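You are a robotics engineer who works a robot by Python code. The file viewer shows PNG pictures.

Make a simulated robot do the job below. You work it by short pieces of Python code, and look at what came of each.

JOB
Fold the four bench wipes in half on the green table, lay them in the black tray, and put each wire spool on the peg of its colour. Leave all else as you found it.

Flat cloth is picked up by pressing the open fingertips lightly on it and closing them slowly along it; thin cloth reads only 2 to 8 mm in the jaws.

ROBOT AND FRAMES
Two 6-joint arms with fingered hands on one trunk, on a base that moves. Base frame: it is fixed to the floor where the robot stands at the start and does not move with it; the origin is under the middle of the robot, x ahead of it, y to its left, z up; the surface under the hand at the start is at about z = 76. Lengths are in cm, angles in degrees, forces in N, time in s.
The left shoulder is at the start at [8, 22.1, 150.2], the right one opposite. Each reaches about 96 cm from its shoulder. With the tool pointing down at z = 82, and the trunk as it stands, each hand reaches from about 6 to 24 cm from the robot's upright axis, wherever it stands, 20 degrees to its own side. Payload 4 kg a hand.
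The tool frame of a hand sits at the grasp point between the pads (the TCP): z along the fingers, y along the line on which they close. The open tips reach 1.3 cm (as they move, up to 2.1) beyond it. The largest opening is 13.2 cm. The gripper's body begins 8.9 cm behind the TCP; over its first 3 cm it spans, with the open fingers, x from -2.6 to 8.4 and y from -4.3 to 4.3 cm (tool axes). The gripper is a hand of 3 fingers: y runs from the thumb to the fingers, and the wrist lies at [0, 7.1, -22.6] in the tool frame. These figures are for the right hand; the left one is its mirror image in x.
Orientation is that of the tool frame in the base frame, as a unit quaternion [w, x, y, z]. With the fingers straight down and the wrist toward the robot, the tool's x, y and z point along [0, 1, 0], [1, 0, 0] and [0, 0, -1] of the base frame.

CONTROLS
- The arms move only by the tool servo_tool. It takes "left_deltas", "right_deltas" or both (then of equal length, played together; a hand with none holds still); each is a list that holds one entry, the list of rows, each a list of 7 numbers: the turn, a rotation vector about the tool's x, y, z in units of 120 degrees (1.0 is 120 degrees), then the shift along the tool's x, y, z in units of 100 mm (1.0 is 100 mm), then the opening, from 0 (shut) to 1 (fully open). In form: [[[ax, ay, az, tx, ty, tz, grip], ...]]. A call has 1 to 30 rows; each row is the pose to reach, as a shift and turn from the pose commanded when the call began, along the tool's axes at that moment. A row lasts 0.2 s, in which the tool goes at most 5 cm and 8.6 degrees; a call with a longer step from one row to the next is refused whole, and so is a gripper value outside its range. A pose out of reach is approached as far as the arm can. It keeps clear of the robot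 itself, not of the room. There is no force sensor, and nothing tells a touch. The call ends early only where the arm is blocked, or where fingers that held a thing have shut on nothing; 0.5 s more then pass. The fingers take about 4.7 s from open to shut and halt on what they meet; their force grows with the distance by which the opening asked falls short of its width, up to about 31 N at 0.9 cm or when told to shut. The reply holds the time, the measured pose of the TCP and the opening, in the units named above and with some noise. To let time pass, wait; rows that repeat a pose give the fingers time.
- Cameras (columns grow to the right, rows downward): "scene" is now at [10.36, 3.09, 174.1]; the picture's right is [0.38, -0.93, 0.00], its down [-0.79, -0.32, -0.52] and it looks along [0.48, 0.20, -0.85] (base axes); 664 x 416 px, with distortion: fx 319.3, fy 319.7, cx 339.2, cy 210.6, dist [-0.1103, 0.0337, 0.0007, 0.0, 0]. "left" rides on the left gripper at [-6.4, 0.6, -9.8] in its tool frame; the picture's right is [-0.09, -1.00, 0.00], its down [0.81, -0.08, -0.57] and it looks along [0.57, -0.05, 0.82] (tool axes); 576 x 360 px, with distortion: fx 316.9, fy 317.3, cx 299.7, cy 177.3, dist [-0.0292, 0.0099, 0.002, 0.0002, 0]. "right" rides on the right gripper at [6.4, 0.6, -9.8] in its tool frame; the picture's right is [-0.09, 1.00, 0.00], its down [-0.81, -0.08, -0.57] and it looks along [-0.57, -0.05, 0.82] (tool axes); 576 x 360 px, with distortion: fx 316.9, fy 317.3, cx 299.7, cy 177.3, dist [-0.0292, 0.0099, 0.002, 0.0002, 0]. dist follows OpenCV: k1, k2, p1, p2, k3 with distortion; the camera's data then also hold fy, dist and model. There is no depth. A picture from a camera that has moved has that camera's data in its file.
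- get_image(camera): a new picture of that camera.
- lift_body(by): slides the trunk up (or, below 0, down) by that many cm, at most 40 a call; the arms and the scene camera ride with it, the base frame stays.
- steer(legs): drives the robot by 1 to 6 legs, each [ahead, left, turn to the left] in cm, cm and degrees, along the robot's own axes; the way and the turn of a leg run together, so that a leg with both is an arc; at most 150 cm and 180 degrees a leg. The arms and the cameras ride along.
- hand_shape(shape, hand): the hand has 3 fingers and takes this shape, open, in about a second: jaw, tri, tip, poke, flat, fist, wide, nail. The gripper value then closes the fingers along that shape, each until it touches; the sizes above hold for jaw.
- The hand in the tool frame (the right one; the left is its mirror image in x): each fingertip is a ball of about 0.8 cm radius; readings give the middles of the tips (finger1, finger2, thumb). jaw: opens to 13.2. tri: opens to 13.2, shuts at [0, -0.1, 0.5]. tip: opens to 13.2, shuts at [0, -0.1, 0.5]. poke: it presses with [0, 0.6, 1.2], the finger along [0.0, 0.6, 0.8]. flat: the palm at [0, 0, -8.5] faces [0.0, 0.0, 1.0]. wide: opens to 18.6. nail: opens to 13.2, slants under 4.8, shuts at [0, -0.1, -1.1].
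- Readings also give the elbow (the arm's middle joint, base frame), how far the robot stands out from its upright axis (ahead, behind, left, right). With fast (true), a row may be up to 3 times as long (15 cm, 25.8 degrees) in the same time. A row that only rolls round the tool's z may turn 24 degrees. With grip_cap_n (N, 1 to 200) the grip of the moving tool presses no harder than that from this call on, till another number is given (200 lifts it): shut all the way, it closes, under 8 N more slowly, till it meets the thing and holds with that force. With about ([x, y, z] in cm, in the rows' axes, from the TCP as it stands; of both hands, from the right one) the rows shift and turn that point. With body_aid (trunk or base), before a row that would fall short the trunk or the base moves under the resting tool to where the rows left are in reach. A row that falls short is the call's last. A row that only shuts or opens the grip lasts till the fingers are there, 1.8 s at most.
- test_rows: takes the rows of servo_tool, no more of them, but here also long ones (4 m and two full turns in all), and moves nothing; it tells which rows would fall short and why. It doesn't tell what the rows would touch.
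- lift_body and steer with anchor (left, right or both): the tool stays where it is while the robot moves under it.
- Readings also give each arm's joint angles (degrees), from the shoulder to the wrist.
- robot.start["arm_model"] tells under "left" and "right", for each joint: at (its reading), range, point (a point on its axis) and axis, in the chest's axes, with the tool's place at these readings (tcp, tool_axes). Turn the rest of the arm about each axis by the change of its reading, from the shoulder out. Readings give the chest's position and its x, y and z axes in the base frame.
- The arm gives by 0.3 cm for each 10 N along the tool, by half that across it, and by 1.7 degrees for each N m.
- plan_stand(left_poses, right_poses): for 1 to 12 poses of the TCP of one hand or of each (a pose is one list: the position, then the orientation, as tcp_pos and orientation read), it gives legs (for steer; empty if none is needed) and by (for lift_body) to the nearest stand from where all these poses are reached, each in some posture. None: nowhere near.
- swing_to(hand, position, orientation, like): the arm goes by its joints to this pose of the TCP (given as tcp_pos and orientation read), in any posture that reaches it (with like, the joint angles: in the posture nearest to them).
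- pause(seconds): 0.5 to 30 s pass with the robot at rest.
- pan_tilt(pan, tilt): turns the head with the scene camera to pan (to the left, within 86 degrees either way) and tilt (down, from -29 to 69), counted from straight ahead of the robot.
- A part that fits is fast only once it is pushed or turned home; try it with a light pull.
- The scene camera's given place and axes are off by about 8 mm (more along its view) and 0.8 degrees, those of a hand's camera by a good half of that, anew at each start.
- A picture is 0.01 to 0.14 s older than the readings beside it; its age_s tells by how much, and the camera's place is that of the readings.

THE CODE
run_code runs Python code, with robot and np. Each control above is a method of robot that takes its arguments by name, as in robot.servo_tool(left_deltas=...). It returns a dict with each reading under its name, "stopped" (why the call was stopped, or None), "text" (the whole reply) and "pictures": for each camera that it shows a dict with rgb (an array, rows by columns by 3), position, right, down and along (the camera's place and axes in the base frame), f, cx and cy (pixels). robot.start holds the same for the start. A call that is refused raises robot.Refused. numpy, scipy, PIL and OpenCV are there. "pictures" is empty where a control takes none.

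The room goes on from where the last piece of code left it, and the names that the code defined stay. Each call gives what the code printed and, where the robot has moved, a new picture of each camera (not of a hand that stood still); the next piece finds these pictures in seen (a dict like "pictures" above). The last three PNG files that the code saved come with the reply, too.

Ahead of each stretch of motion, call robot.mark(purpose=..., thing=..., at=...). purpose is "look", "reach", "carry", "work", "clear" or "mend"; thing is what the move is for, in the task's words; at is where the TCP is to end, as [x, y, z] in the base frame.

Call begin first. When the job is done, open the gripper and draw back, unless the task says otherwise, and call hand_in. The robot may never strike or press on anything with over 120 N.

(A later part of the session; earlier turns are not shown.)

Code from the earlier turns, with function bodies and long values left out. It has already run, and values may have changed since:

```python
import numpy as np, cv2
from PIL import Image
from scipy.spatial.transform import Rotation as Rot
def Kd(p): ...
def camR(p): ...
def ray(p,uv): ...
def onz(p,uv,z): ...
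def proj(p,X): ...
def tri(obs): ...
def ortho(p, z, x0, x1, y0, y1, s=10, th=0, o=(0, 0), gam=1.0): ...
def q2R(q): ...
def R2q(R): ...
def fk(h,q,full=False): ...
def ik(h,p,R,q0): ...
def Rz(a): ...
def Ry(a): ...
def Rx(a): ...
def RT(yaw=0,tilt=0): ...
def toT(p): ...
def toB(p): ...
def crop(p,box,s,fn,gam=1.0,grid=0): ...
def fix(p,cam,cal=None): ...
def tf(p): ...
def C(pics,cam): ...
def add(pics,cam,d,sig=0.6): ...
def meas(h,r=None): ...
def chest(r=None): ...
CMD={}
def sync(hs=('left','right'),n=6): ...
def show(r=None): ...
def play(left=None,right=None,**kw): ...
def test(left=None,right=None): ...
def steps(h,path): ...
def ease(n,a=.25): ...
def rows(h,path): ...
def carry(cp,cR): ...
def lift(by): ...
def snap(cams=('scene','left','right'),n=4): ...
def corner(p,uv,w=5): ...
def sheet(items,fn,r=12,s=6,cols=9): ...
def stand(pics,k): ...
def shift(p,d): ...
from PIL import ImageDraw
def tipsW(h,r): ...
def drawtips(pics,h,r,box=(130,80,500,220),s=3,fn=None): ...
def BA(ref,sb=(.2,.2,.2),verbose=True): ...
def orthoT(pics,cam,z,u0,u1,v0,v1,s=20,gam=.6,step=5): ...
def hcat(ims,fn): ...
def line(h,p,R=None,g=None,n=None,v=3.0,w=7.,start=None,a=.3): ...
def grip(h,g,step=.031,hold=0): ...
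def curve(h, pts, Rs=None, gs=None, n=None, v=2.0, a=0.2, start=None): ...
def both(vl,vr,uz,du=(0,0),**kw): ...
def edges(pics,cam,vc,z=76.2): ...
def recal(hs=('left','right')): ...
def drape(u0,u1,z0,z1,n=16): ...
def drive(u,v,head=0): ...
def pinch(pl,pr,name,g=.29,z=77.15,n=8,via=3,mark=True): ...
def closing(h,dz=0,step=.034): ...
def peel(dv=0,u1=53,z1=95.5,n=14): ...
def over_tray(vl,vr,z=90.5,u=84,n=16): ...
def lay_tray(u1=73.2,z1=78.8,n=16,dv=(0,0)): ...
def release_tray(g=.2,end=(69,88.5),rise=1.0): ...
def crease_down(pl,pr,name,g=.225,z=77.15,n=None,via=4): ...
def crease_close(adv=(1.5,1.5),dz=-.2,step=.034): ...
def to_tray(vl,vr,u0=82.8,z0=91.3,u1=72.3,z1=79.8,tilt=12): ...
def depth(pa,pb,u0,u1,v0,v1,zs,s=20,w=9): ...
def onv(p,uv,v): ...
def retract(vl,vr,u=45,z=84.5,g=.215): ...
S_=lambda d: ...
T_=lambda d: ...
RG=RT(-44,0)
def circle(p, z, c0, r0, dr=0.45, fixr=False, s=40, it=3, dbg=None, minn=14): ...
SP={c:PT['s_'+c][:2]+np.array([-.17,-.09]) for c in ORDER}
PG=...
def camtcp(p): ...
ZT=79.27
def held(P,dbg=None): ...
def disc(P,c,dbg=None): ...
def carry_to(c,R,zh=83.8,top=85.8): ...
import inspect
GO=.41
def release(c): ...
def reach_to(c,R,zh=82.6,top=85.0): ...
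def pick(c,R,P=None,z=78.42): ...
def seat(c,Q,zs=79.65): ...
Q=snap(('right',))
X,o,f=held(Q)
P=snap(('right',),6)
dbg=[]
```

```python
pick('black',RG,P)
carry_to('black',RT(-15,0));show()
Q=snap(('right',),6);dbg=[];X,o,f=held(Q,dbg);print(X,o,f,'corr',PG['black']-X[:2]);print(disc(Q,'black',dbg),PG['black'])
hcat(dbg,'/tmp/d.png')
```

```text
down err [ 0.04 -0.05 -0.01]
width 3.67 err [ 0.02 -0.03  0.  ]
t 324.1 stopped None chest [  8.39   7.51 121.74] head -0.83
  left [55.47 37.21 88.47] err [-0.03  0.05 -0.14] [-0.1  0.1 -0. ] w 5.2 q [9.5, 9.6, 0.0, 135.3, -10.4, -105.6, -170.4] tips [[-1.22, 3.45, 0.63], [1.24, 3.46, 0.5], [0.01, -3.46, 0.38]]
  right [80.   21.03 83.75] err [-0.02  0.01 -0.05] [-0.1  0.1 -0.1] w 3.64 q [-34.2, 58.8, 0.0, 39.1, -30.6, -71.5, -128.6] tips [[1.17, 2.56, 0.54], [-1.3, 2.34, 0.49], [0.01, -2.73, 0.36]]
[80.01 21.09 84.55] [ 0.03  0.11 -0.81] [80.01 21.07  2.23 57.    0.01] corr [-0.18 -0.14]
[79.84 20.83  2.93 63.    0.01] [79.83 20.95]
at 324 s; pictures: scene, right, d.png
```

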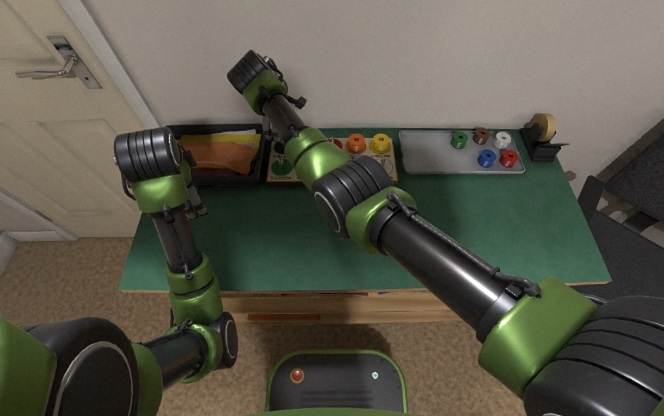

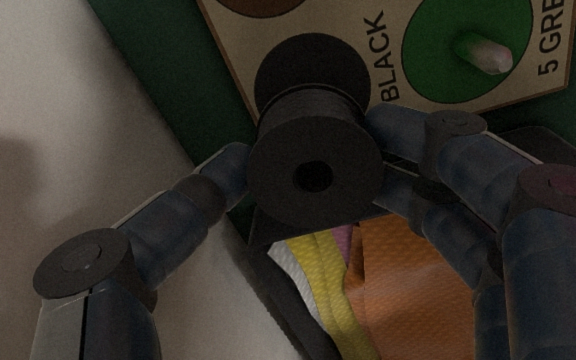

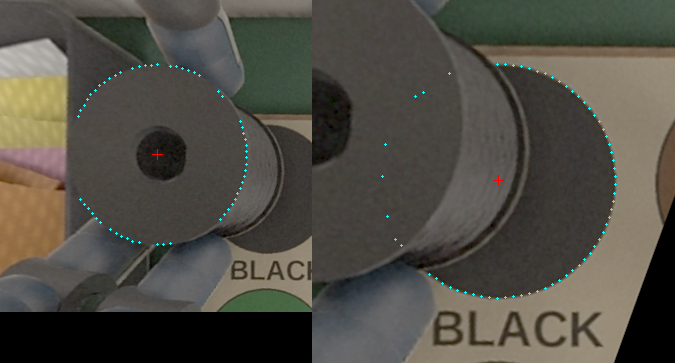

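```python
seat('black',Q);
```

```text
held [80.01 21.09 84.55] [ 0.03  0.11 -0.81] [80.01 21.07  2.23 57.    0.01] disc [79.84 20.83  2.93 63.    0.01] corr [-0.17 -0.2 ]
seat err [-0.   -0.01 -0.04] 3.64
after [79.85 20.85 80.45] [ 0.05  0.11 -0.84] [79.86 20.85  2.24 58.    0.01]
at 326 s; pictures: scene, right
```

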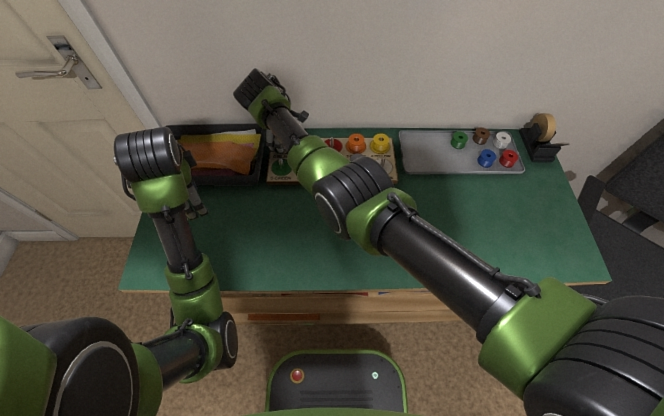

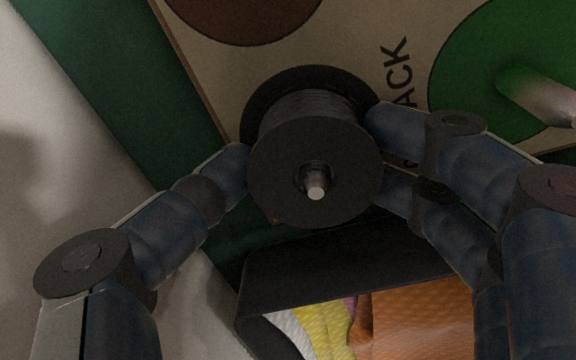

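```python
release('black');SP['green']=np.array([81.58,-30.03]);reach_to('green',RG)
P=snap(('right',),4);dbg=[]
print(circle(C(P,'right'),ZT,SP['green'],2.24,dbg=dbg),SP['green'],meas('right')[0]-CMD['right'][0])
```

```text
[ 81.55 -29.99   2.22  76.     0.01] [ 81.58 -30.03] [-0.02  0.01 -0.01]
at 333 s; pictures: scene, right
```

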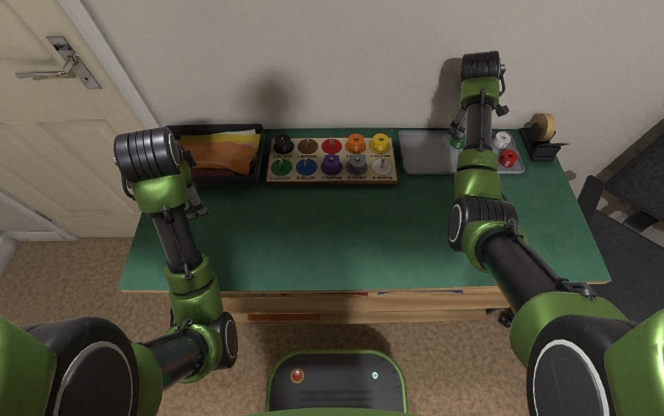

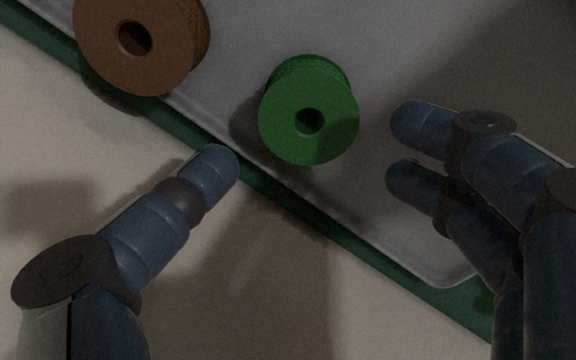

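```python
S=snap(('scene',),4)
cs=C(S,'scene');cq=C(Q,'right')
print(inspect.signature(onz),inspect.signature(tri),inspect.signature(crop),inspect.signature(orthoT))
for z in (76.1,78,80,82):
    print(z,onz(cq,[300,231],z),onz(cq,[370,217],z),onz(cs,[263,125],z),onz(cs,[258,176],z))
Image.fromarray((255*(S['scene']['rgb'][110:200,160:300]/255.)**.6).astype('u1')).resize((980,630),Image.BICUBIC).save('/tmp/a.png')
Image.fromarray((255*(Q['right']['rgb']/255.)**.5).astype('u1')).resize((1152,720),Image.BICUBIC).save('/tmp/b.png')
```

```text
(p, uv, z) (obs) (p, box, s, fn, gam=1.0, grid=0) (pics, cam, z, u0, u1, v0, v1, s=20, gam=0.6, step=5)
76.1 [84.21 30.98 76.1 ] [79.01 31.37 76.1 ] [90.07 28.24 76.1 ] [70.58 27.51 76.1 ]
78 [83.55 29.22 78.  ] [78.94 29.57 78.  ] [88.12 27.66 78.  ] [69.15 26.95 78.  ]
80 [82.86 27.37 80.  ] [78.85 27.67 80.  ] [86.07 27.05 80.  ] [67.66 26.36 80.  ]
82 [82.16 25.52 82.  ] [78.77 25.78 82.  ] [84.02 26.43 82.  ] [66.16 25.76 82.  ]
at 333 s; pictures: a.png, b.png
```

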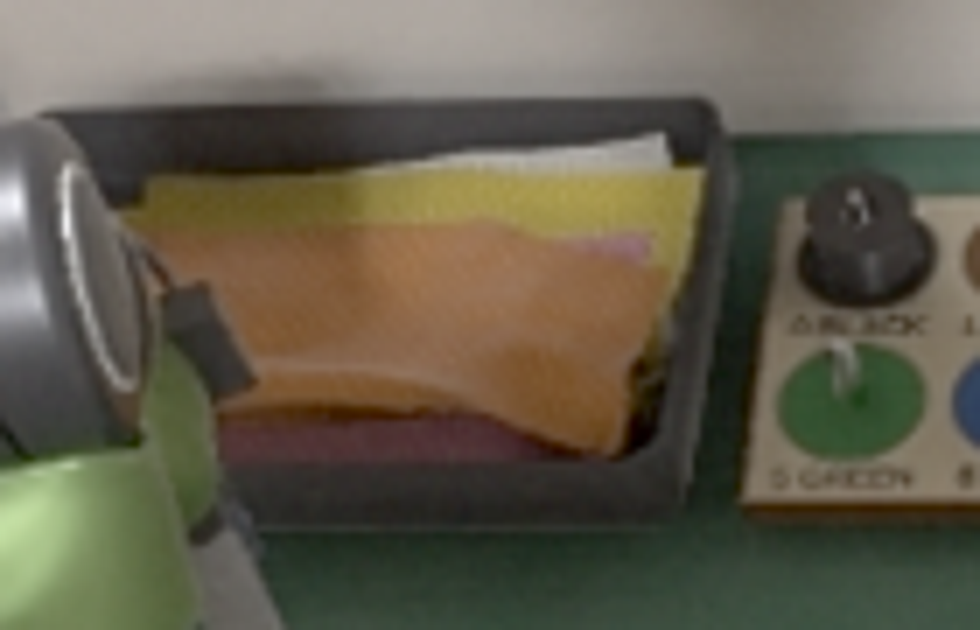

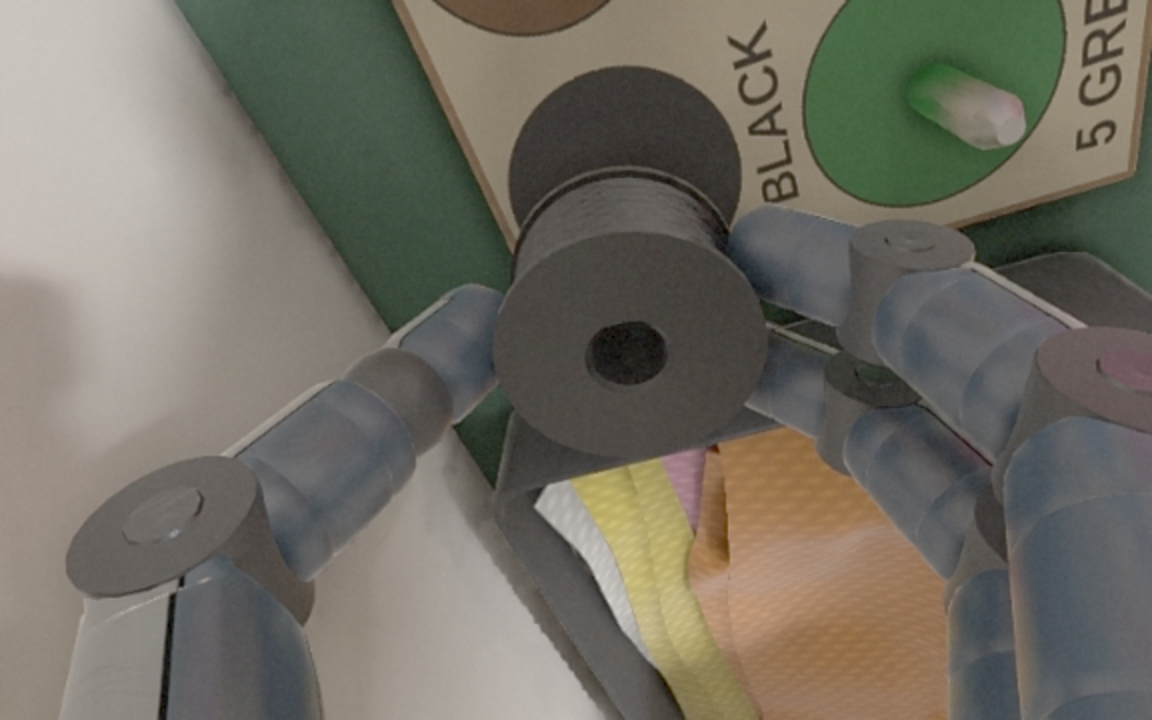

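```python
pick('green',RG,P)
carry_to('green',RT(-32,0))
Q=snap(('right',),4);X,o,f=held(Q);print(X,o,f,'corr',PG['green']-X[:2]);print(disc(Q,'green'),PG['green'])
```

```text
down err [ 0.03  0.04 -0.02]
width 3.65 err [ 0.06  0.04 -0.01]
[72.49 21.06 84.69] [ 0.15  0.16 -0.87] [72.5  21.08  2.25 74.    0.01] corr [-0.1  -0.04]
[72.45 20.93  2.93 69.    0.01] [72.38 21.02]
at 342 s; pictures: scene, right
```

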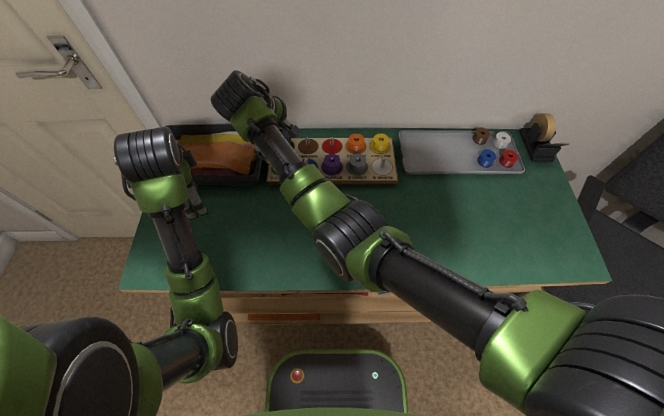

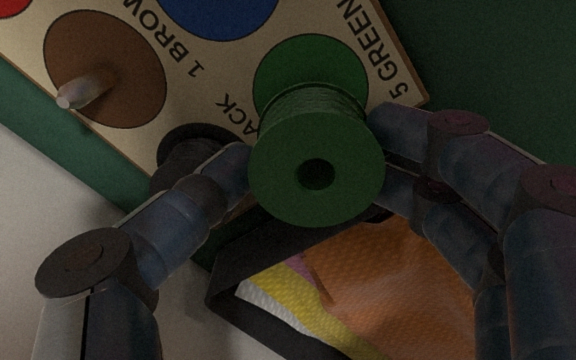

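```python
seat('green',Q);
```

```text
held [72.49 21.06 84.69] [ 0.15  0.16 -0.87] [72.5  21.08  2.25 74.    0.01] disc [72.45 20.93  2.93 69.    0.01] corr [-0.07 -0.09]
seat err [ 0.   -0.02 -0.02] 3.58
after [72.43 20.94 80.51] [ 0.16  0.16 -0.89] [72.45 20.97  2.25 67.    0.02]
at 344 s; pictures: scene, right
```

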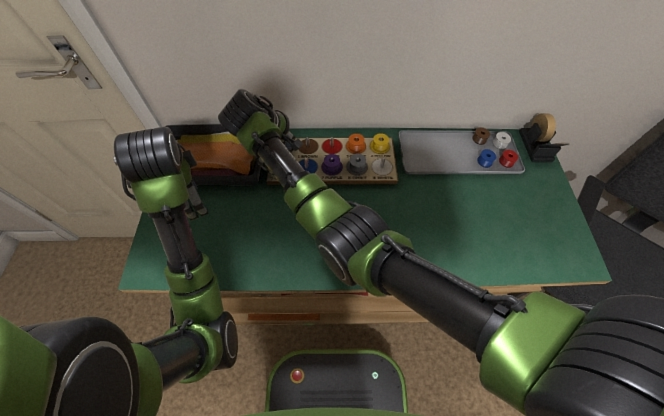

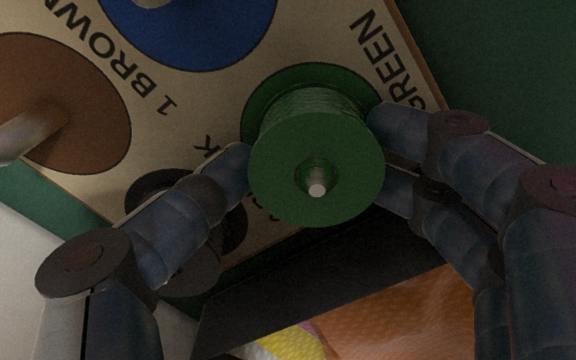

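```python
release('green');reach_to('blue',RG)
P=snap(('right',),4);dbg=[]
print(circle(C(P,'right'),ZT,SP['blue'],2.24,dbg=dbg),SP['blue'],meas('right')[0]-CMD['right'][0])
for c in ('brown','white','red'): print(c,circle(C(P,'right'),ZT,SP[c],2.24,dbg=dbg),SP[c])
hcat(dbg,'/tmp/d.png')
```

```text
[ 74.72 -36.54   2.21  75.     0.01] [ 74.71 -36.58] [ 0.02  0.01 -0.01]
brown [ 83.41 -37.14   2.18  42.     0.02] [ 83.43 -37.3 ]
white [ 81.58 -43.21   2.23  79.     0.01] [ 81.63 -43.3 ]
red [ 74.66 -43.2    2.25  44.     0.02] [ 74.68 -43.18]
at 352 s; pictures: scene, right, d.png
```

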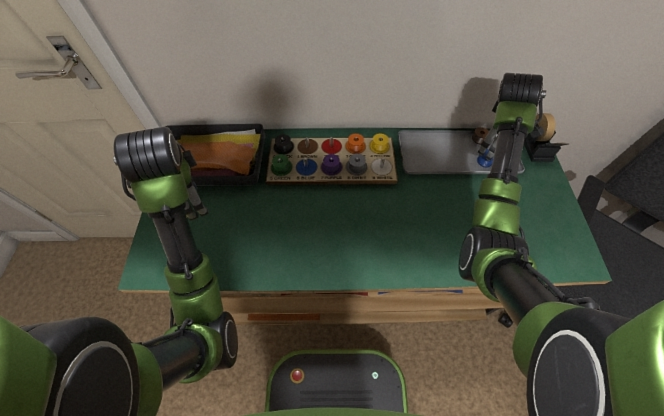

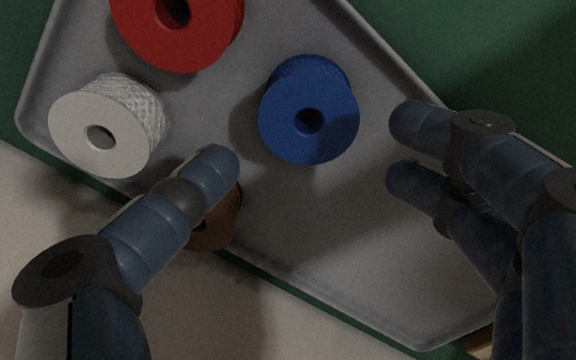

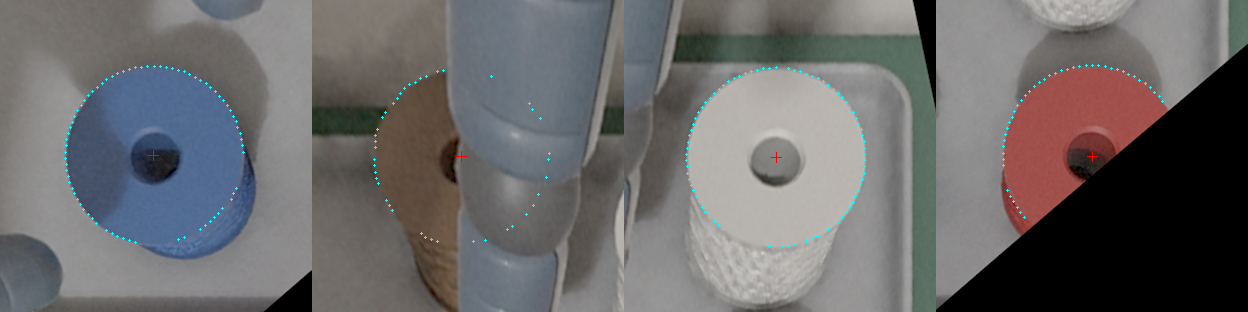

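```python
SP['white']=np.array([81.56,-43.21]);SP['red']=np.array([74.68,-43.17]);SP['brown']=np.array([83.38,-37.18])
pick('blue',RG,P)
carry_to('blue',RG)
Q=snap(('right',),4);X,o,f=held(Q);print(X,o,f,'corr',PG['blue']-X[:2]);print(disc(Q,'blue'),PG['blue'])
```

```text
down err [-0.01 -0.02  0.  ]
width 3.67 err [ 0.   -0.02  0.01]
[72.56 14.23 84.69] [ 0.1   0.1  -0.91] [72.6  14.27  2.26 75.    0.02] corr [-0.23 -0.05]
[72.35 14.13  2.93 61.    0.01] [72.33 14.18]
at 361 s; pictures: scene, right
```

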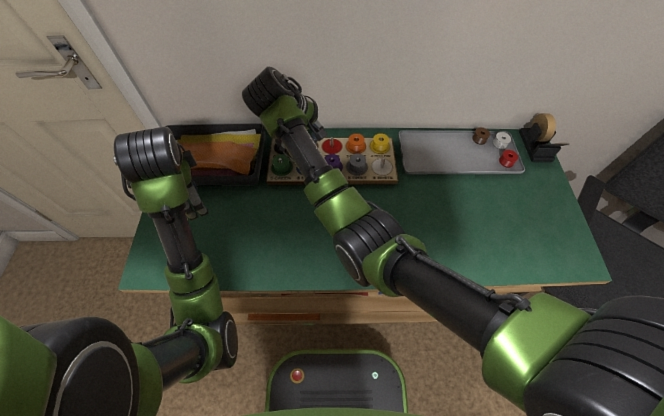

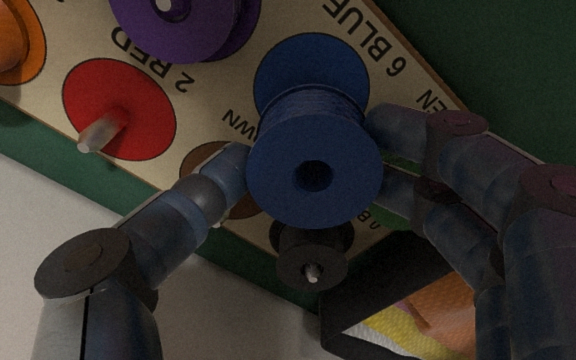

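```python
seat('blue',Q);
# room check for the brown spool (nothing moves)
for yaw in (-44,-52,-60,-68):
    R=RT(yaw,0);c=np.r_[SP['brown'],0]
    out=[]
    for y,rad in ((-3.55,.9),(-4.3,1.0)):
        t=c+R@[0,y+.15,0];out.append(round(np.linalg.norm(t[:2]-SP['white'])-2.24-rad,2))
    print(yaw,'thumb-white',out,'knuckle u',(c+R@[0,-6,0])[0]+1.2,'cam u',(c+R@[6.4,.6,0])[0],'body',max((c+R@[x,y,0])[0] for x in(-2.8,2.8) for y in(-4.6,4.6)))
```

```text
held [72.56 14.23 84.69] [ 0.1   0.1  -0.91] [72.6  14.27  2.26 75.    0.02] disc [72.35 14.13  2.93 61.    0.01] corr [-0.22 -0.08]
seat err [ 0.02 -0.03  0.03] 3.65
after [72.31 14.09 80.56] [ 0.11  0.1  -0.9 ] [72.34 14.12  2.26 74.    0.02]
-44 thumb-white [np.float64(2.49), np.float64(2.5)] knuckle u 88.89603880203191 cam u 78.50258254885922 body 88.63400651884298
-52 thumb-white [np.float64(2.01), np.float64(1.93)] knuckle u 88.27396885195395 cam u 77.96733429172158 body 88.41847289659684
-60 thumb-white [np.float64(1.54), np.float64(1.35)] knuckle u 87.58 cam u 77.53743741577959 body 88.10487113059642
-68 thumb-white [np.float64(1.09), np.float64(0.78)] knuckle u 86.82763956049547 cam u 77.221259374723 body 87.69930512250019
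at 363 s; pictures: scene, right
```

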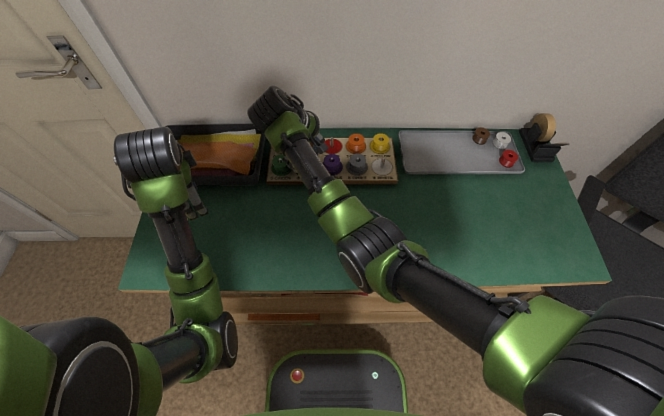

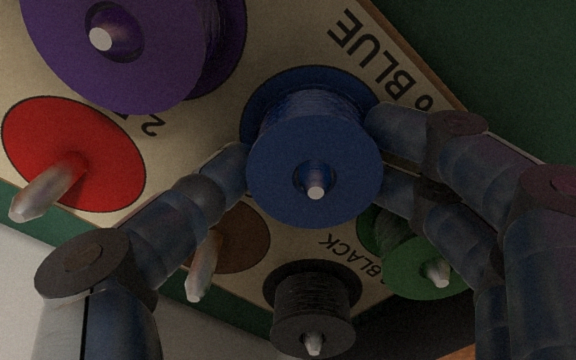

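```python
Tl=Rot.from_euler('y',-8,degrees=True).as_matrix()
RBR=RT(-58,0)@Tl;RBP=RT(-44,0)@Tl
print('body dir',-RBR[:,2])
assert (-RBR[:,2])[0]<-.1
t=test(None,[(np.r_[SP['brown'],85],RBR,GO),(np.r_[SP['brown'],78.42],RBR,GO),(np.r_[PG['brown'],85],RBP,GO),(np.r_[PG['brown'],79.65],RBP,GO)])
print(t if not isinstance(t,dict) else t['text'])
```

```text
body dir [-0.12 -0.07  0.99]
every row is in reach
right fingertips at the last pose, as now bent (base frame): [[49.4, 61.2, 79.0], [49.7, 63.5, 79.3], [54.9, 62.0, 79.3]]
None
at 363 s; pictures: scene
```

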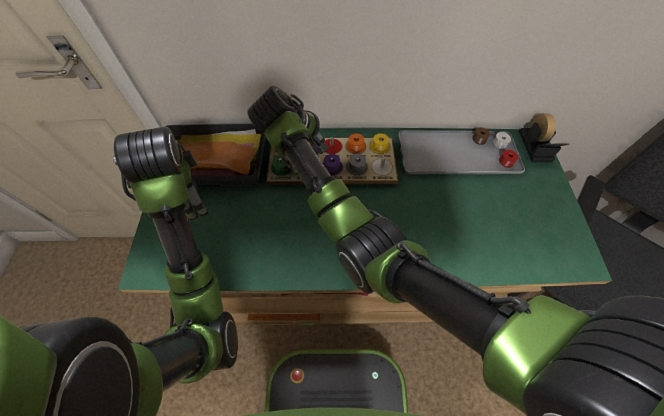

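```python
RBR=RT(-60,0)@Tl
release('blue');reach_to('brown',RBR);show()
P=snap(('right',),4);dbg=[]
print(circle(C(P,'right'),ZT,SP['brown'],2.24,dbg=dbg),SP['brown'])
hcat(dbg,'/tmp/d.png')
```

```text
t 370.1 stopped None chest [  8.39   7.31 121.74] head -0.83
  left [55.48 37.1  88.51] err [-0.03 -0.05 -0.1 ] [ 0.   0.2 -0. ] w 5.2 q [9.5, 9.5, 0.0, 135.3, -10.3, -105.6, -170.5] tips [[-1.22, 3.45, 0.63], [1.24, 3.46, 0.5], [0.01, -3.46, 0.38]]
  right [ 83.35 -37.04  82.58] err [ 0.04  0.01 -0.02] [0.1 0.2 0.1] w 5.35 q [15.3, 46.6, 0.0, 60.6, -22.5, -73.2, -133.4] tips [[1.2, 3.45, 0.46], [-1.15, 3.42, 0.51], [-0.01, -3.66, 0.43]]
[ 83.32 -37.21   2.23  76.     0.02] [ 83.38 -37.18]
at 370 s; pictures: scene, right, d.png
```

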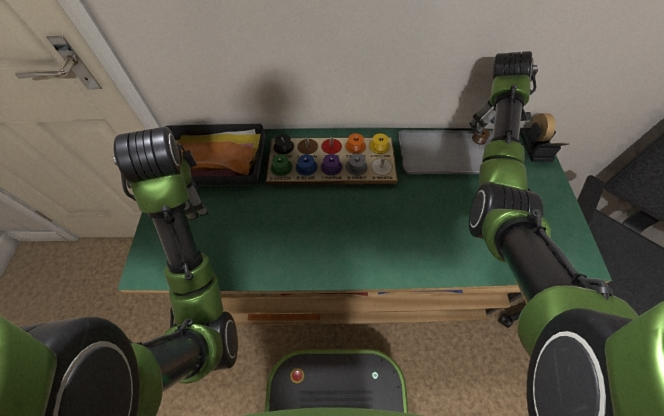

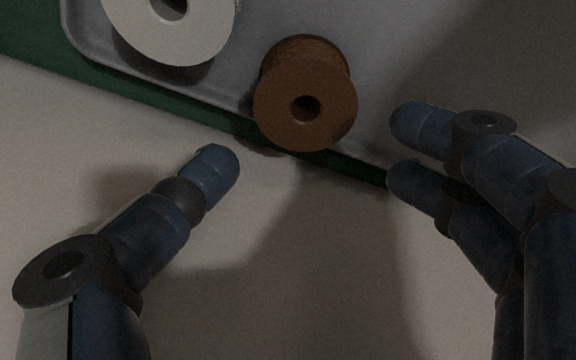

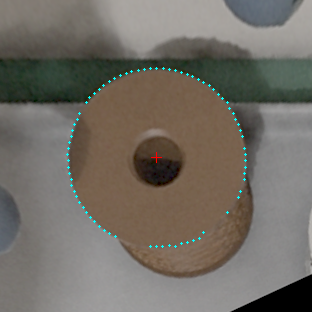

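```python
pick('brown',RBR,P)
carry_to('brown',RBP)
Q=snap(('right',),4);dbg=[];X,o,f=held(Q,dbg);print(X,o,f,'corr',PG['brown']-X[:2]);print(disc(Q,'brown',dbg),PG['brown'])
print('lower flange',circle(C(Q,'right'),X[2]-2.7,X[:2],2.24,dr=.3,fixr=True,dbg=dbg))
hcat(dbg,'/tmp/d.png')
```

```text
down err [ 0.06 -0.09  0.28]
width 3.69 err [ 0.09 -0.15  0.22]
[80.   14.13 84.42] [ 0.03  0.   -0.64] [79.86 13.99  2.18 73.    0.02] corr [-0.22 -0.02]
[79.76 14.03  2.93 66.    0.01] [79.78 14.11]
lower flange [80.12 14.38  2.25 46.    0.02]
at 379 s; pictures: scene, right, d.png
```

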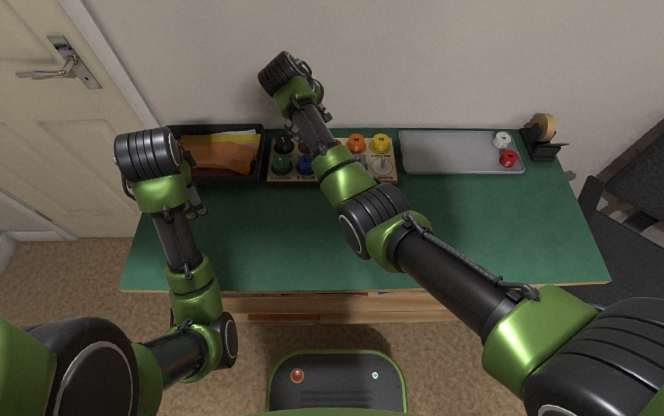

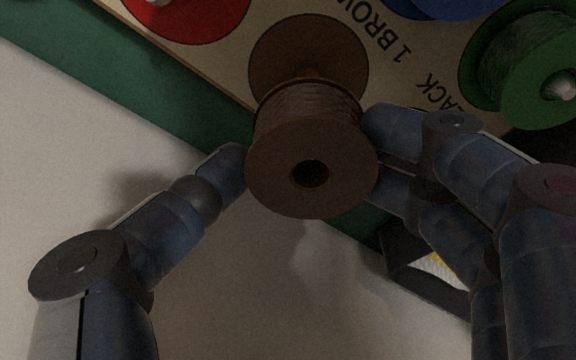

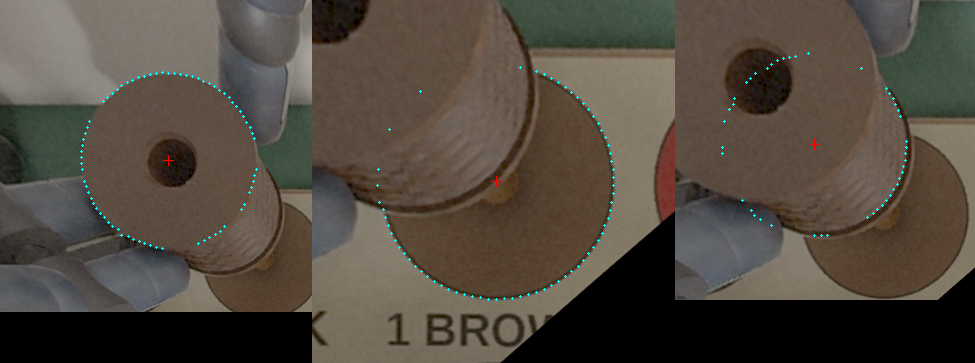

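```python
cam=C(Q,'right')
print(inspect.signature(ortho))
def ov(cam,X,fn):
    z=X[2]-2.85;s=110;H=3.2
    raw=ortho(cam,z,X[0]-H,X[0]+H,X[1]-H,X[1]+H,s)
    t=Image.fromarray((255*np.clip(raw/110.,0,1)**.6).astype('u1'));d=ImageDraw.Draw(t)
    for a in np.linspace(0,2*np.pi,90):
        x,y=(H-2.24*np.sin(a))*s,(H-2.24*np.cos(a))*s;d.ellipse([x-1,y-1,x+1,y+1],fill='cyan')
    t.save(fn)
ov(cam,X,'/tmp/a.png')
```

```text
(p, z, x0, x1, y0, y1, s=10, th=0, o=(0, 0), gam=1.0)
at 379 s; pictures: a.png
```

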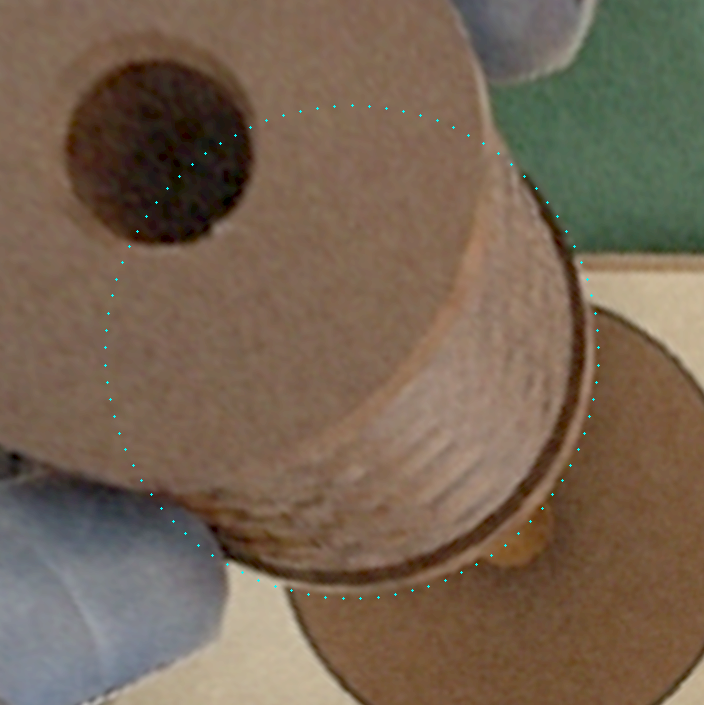

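```python
seat('brown',Q,zs=79.86);
```

```text
held [80.   14.13 84.42] [ 0.03  0.   -0.64] [79.86 13.99  2.18 73.    0.02] disc [79.76 14.03  2.93 66.    0.01] corr [-0.22 -0.06]
seat err [ 0.01 -0.02  0.01] 3.65
after [79.82 13.99 80.51] [ 0.02  0.01 -0.64] [79.68 13.85  2.18 67.    0.02]
at 381 s; pictures: scene, right
```

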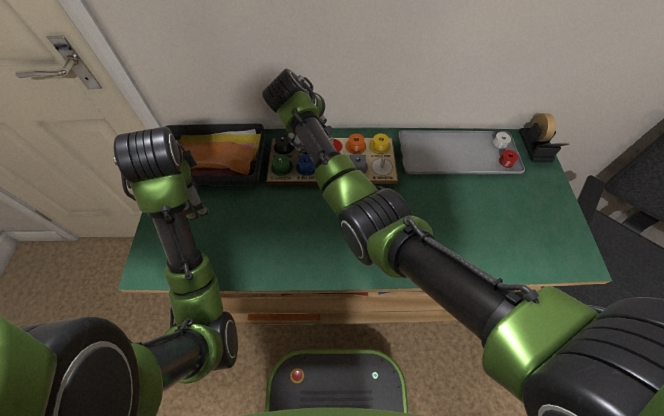

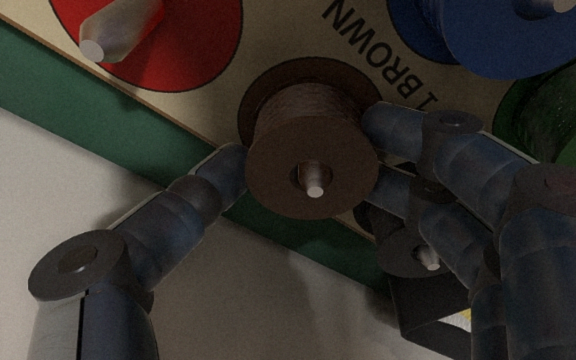

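```python
S=snap(('scene',),6);cs=C(S,'scene')
crop(S['scene'],(470,100,580,185),9,'/tmp/a.png',gam=.55,grid=10)
for uv in ([521,131],[530,161],[545,114],[533,125],[558,160],[524,172],[517,130]):
    print(uv,[onz(cs,uv,z)[:2].round(1) for z in (76.1,79,82,86)])
print(cs['position'])
```

```text
[521, 131] [array([ 87.4, -52.4]), array([ 84.5, -50. ]), array([ 81.5, -47.5]), array([ 77.6, -44.1])]
[530, 161] [array([ 75.2, -51.2]), array([ 72.9, -48.8]), array([ 70.4, -46.3]), array([ 67.2, -43. ])]
[545, 114] [array([ 95.4, -63.8]), array([ 92.2, -60.9]), array([ 88.9, -57.9]), array([ 84.5, -53.9])]
[533, 125] [array([ 90.1, -57.6]), array([ 87.1, -54.9]), array([ 84.1, -52.2]), array([ 80. , -48.5])]
[558, 160] [array([ 75.7, -60.4]), array([ 73.3, -57.7]), array([ 70.9, -54.8]), array([ 67.6, -51. ])]
[524, 172] [array([ 71.2, -47.9]), array([ 69. , -45.6]), array([ 66.7, -43.3]), array([ 63.7, -40.2])]
[517, 130] [array([ 87.8, -51.2]), array([ 84.9, -48.8]), array([ 81.9, -46.4]), array([ 77.9, -43. ])]
[ 17.97   6.88 146.4 ]
at 381 s; pictures: a.png
```

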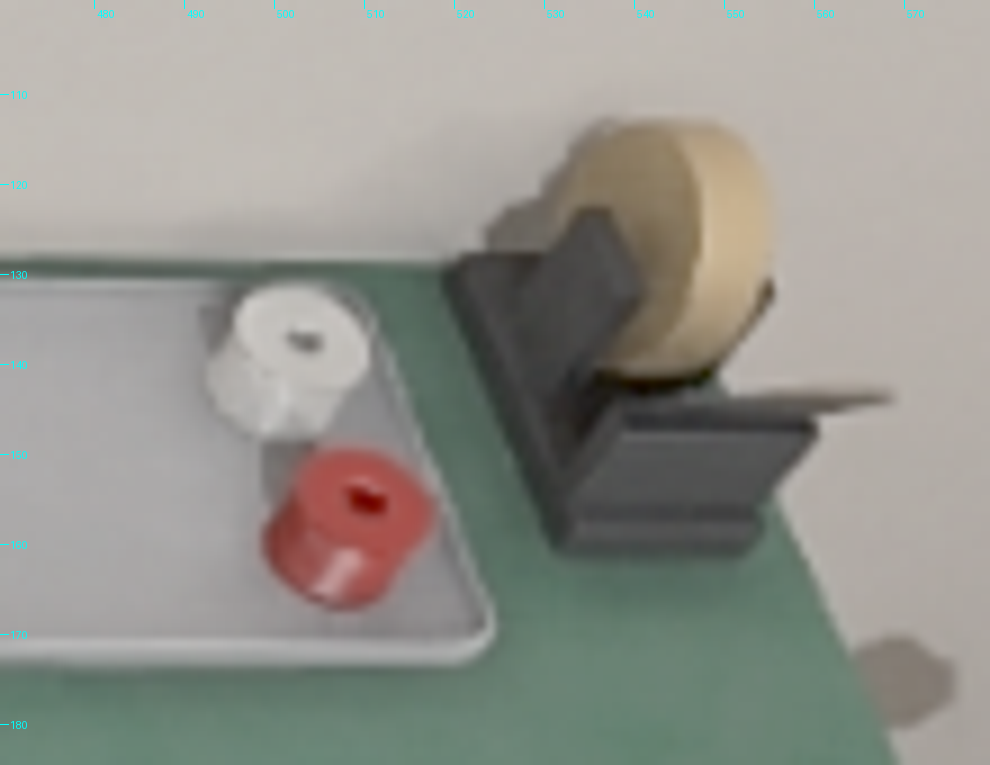

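```python
release('brown');reach_to('red',RG)
P=snap(('right',),4);dbg=[]
print(circle(C(P,'right'),ZT,SP['red'],2.24,dbg=dbg),SP['red'],meas('right')[0]-CMD['right'][0])
print(circle(C(P,'right'),ZT,SP['white'],2.24,dbg=dbg),SP['white'])
```

```text
[ 74.68 -43.12   2.22  77.     0.01] [ 74.68 -43.17] [-0.01 -0.01 -0.03]
[ 81.5  -43.2    2.31  50.     0.02] [ 81.56 -43.21]
at 388 s; pictures: scene, right
```

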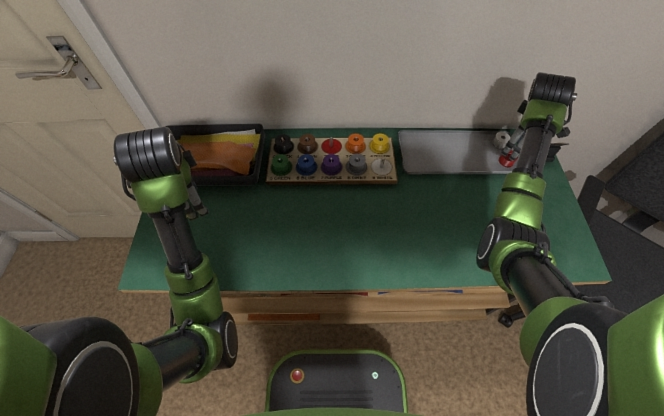

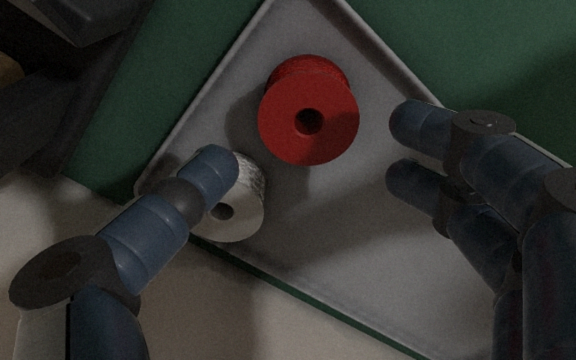

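```python
pick('red',RG,P)
carry_to('red',RG)
Q=snap(('right',),4);X,o,f=held(Q);print(X,o,f,'corr',PG['red']-X[:2]);print(disc(Q,'red'),PG['red'])
```

```text
down err [0.01 0.03 0.04]
width 3.69 err [-0.    0.03  0.03]
[79.91  7.28 84.7 ] [ 0.16  0.09 -0.87] [79.93  7.29  2.25 76.    0.02] corr [-0.19 -0.01]
[79.67  7.24  2.93 64.    0.01] [79.72  7.27]
at 397 s; pictures: scene, right
```

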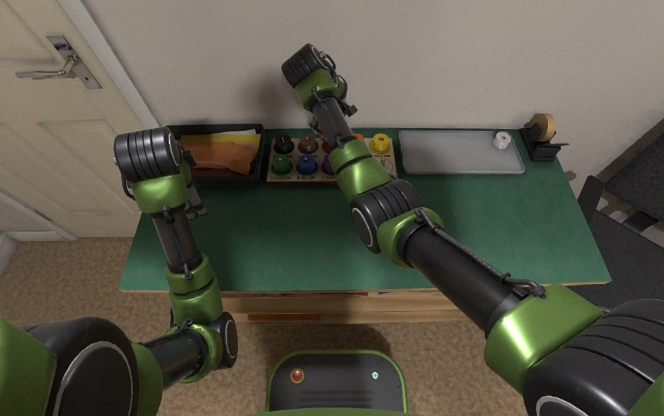

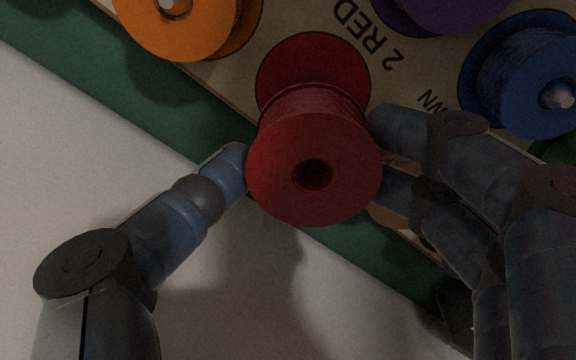

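```python
seat('red',Q);
```

```text
held [79.91  7.28 84.7 ] [ 0.16  0.09 -0.87] [79.93  7.29  2.25 76.    0.02] disc [79.67  7.24  2.93 64.    0.01] corr [-0.21 -0.02]
seat err [ 0.01 -0.02 -0.01] 3.67
after [79.67  7.19 80.52] [ 0.16  0.08 -0.88] [79.68  7.21  2.25 72.    0.01]
at 399 s; pictures: scene, right
```

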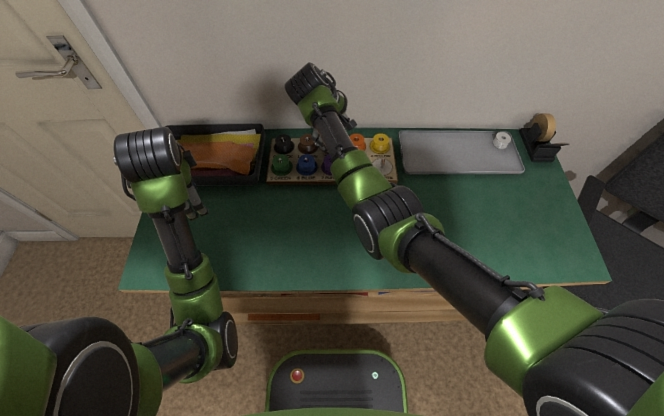

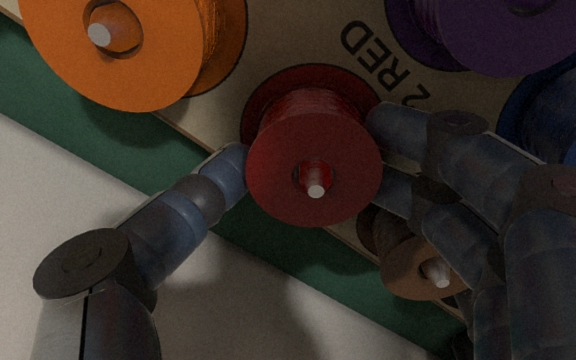

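```python
release('red');reach_to('white',RG)
P=snap(('right',),4);dbg=[]
print(circle(C(P,'right'),ZT,SP['white'],2.24,dbg=dbg),SP['white'],meas('right')[0]-CMD['right'][0])
```

```text
[ 81.48 -43.16   2.22  76.     0.01] [ 81.56 -43.21] [ 0.01 -0.06 -0.02]
at 406 s; pictures: scene, right
```

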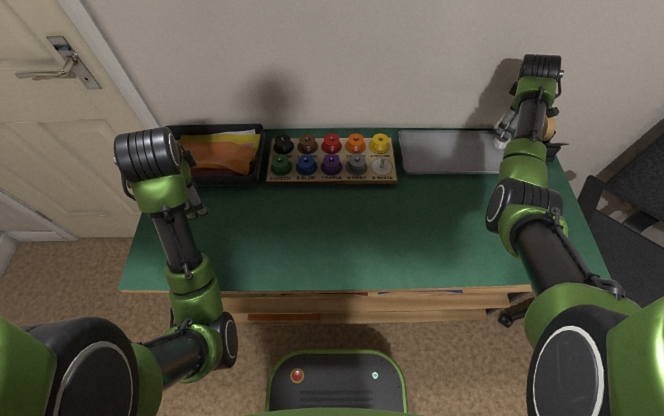

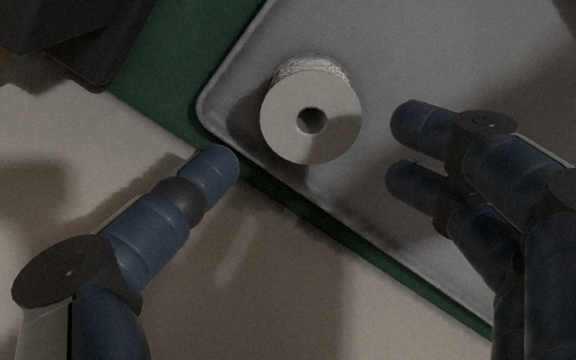

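```python
pick('white',RG,P)
carry_to('white',RG)
Q=snap(('right',),4);X,o,f=held(Q);print(X,o,f,'corr',PG['white']-X[:2]);print(disc(Q,'white'),PG['white'])
```

```text
down err [ 0.02 -0.01 -0.01]
width 3.55 err [ 0.01 -0.03  0.01]
[72.28 -6.16 84.71] [ 0.11  0.21 -0.9 ] [72.32 -6.13  2.26 66.    0.02] corr [-0.12 -0.18]
[72.1  -6.23  2.9  65.    0.03] [72.16 -6.35]
at 414 s; pictures: scene, right
```

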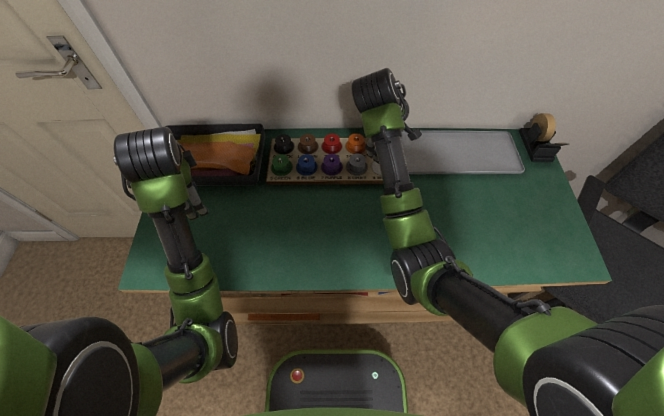

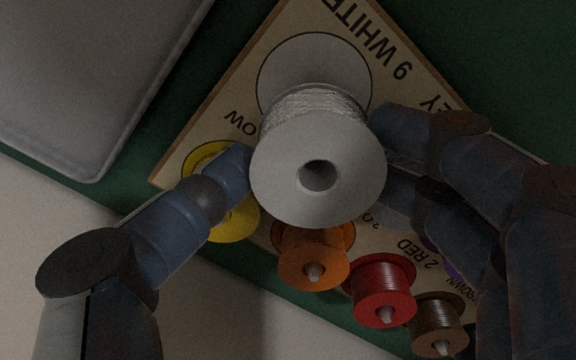

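```python
seat('white',Q);
```

```text
held [72.28 -6.16 84.71] [ 0.11  0.21 -0.9 ] [72.32 -6.13  2.26 66.    0.02] disc [72.1  -6.23  2.9  65.    0.03] corr [-0.15 -0.12]
seat err [-0.02  0.03  0.09] 3.65
after [72.08 -6.35 80.67] [ 0.12  0.23 -0.94] [72.13 -6.3   2.27 71.    0.02]
at 415 s; pictures: scene, right
```

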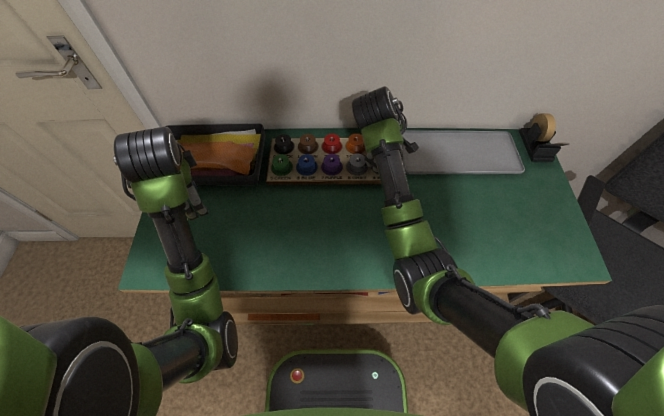

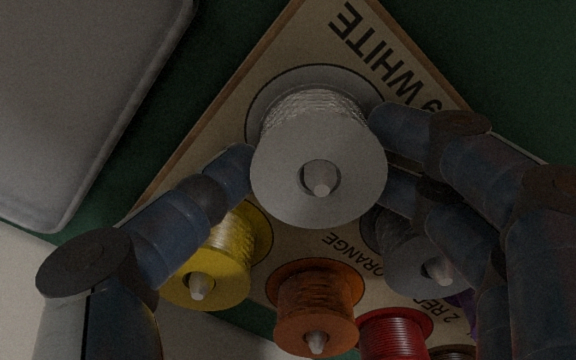

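```python
p0,R0=CMD['right'];e=np.array([56.,-19.,90.])
robot.mark(purpose="clear",thing="white wire spool",at=list(toB(e)))
play(right=[(p0,R0,GO)])
path=curve('right',[p0+[0,0,3.2],p0+[-1.2,-.9,5.8],[64,-12.7,88.8],e],gs=[GO,GO,.55,.7],v=2.8,a=.25)
play(right=path);show()
S=snap(('scene','right','left'),6)
crop(S['scene'],(255,115,415,195),7,'/tmp/a.png',gam=.6)
crop(S['scene'],(140,110,290,200),7,'/tmp/b.png',gam=.6)
Image.fromarray((255*(S['left']['rgb']/255.)**.55).astype('u1')).resize((1152,720),Image.BICUBIC).save('/tmp/c.png')
```

```text
t 419.6 stopped None chest [  8.28   7.37 121.74] head -0.83
  left [55.47 37.13 88.5 ] err [-0.03 -0.02 -0.11] [ 0.   0.2 -0. ] w 5.2 q [9.5, 9.6, 0.0, 135.2, -10.3, -105.5, -170.4] tips [[-1.22, 3.45, 0.63], [1.24, 3.46, 0.5], [0.01, -3.46, 0.38]]
  right [ 56.06 -19.02  90.02] err [ 0.06 -0.02  0.02] [ 0.1 -0.3  0.2] w 9.13 q [-1.9, 14.1, 0.0, 132.2, -29.2, -112.4, -154.6] tips [[1.15, 5.38, 0.58], [-1.13, 5.36, 0.45], [0.05, -5.49, 0.33]]
at 420 s; pictures: scene, right, a.png, b.png, c.png
```

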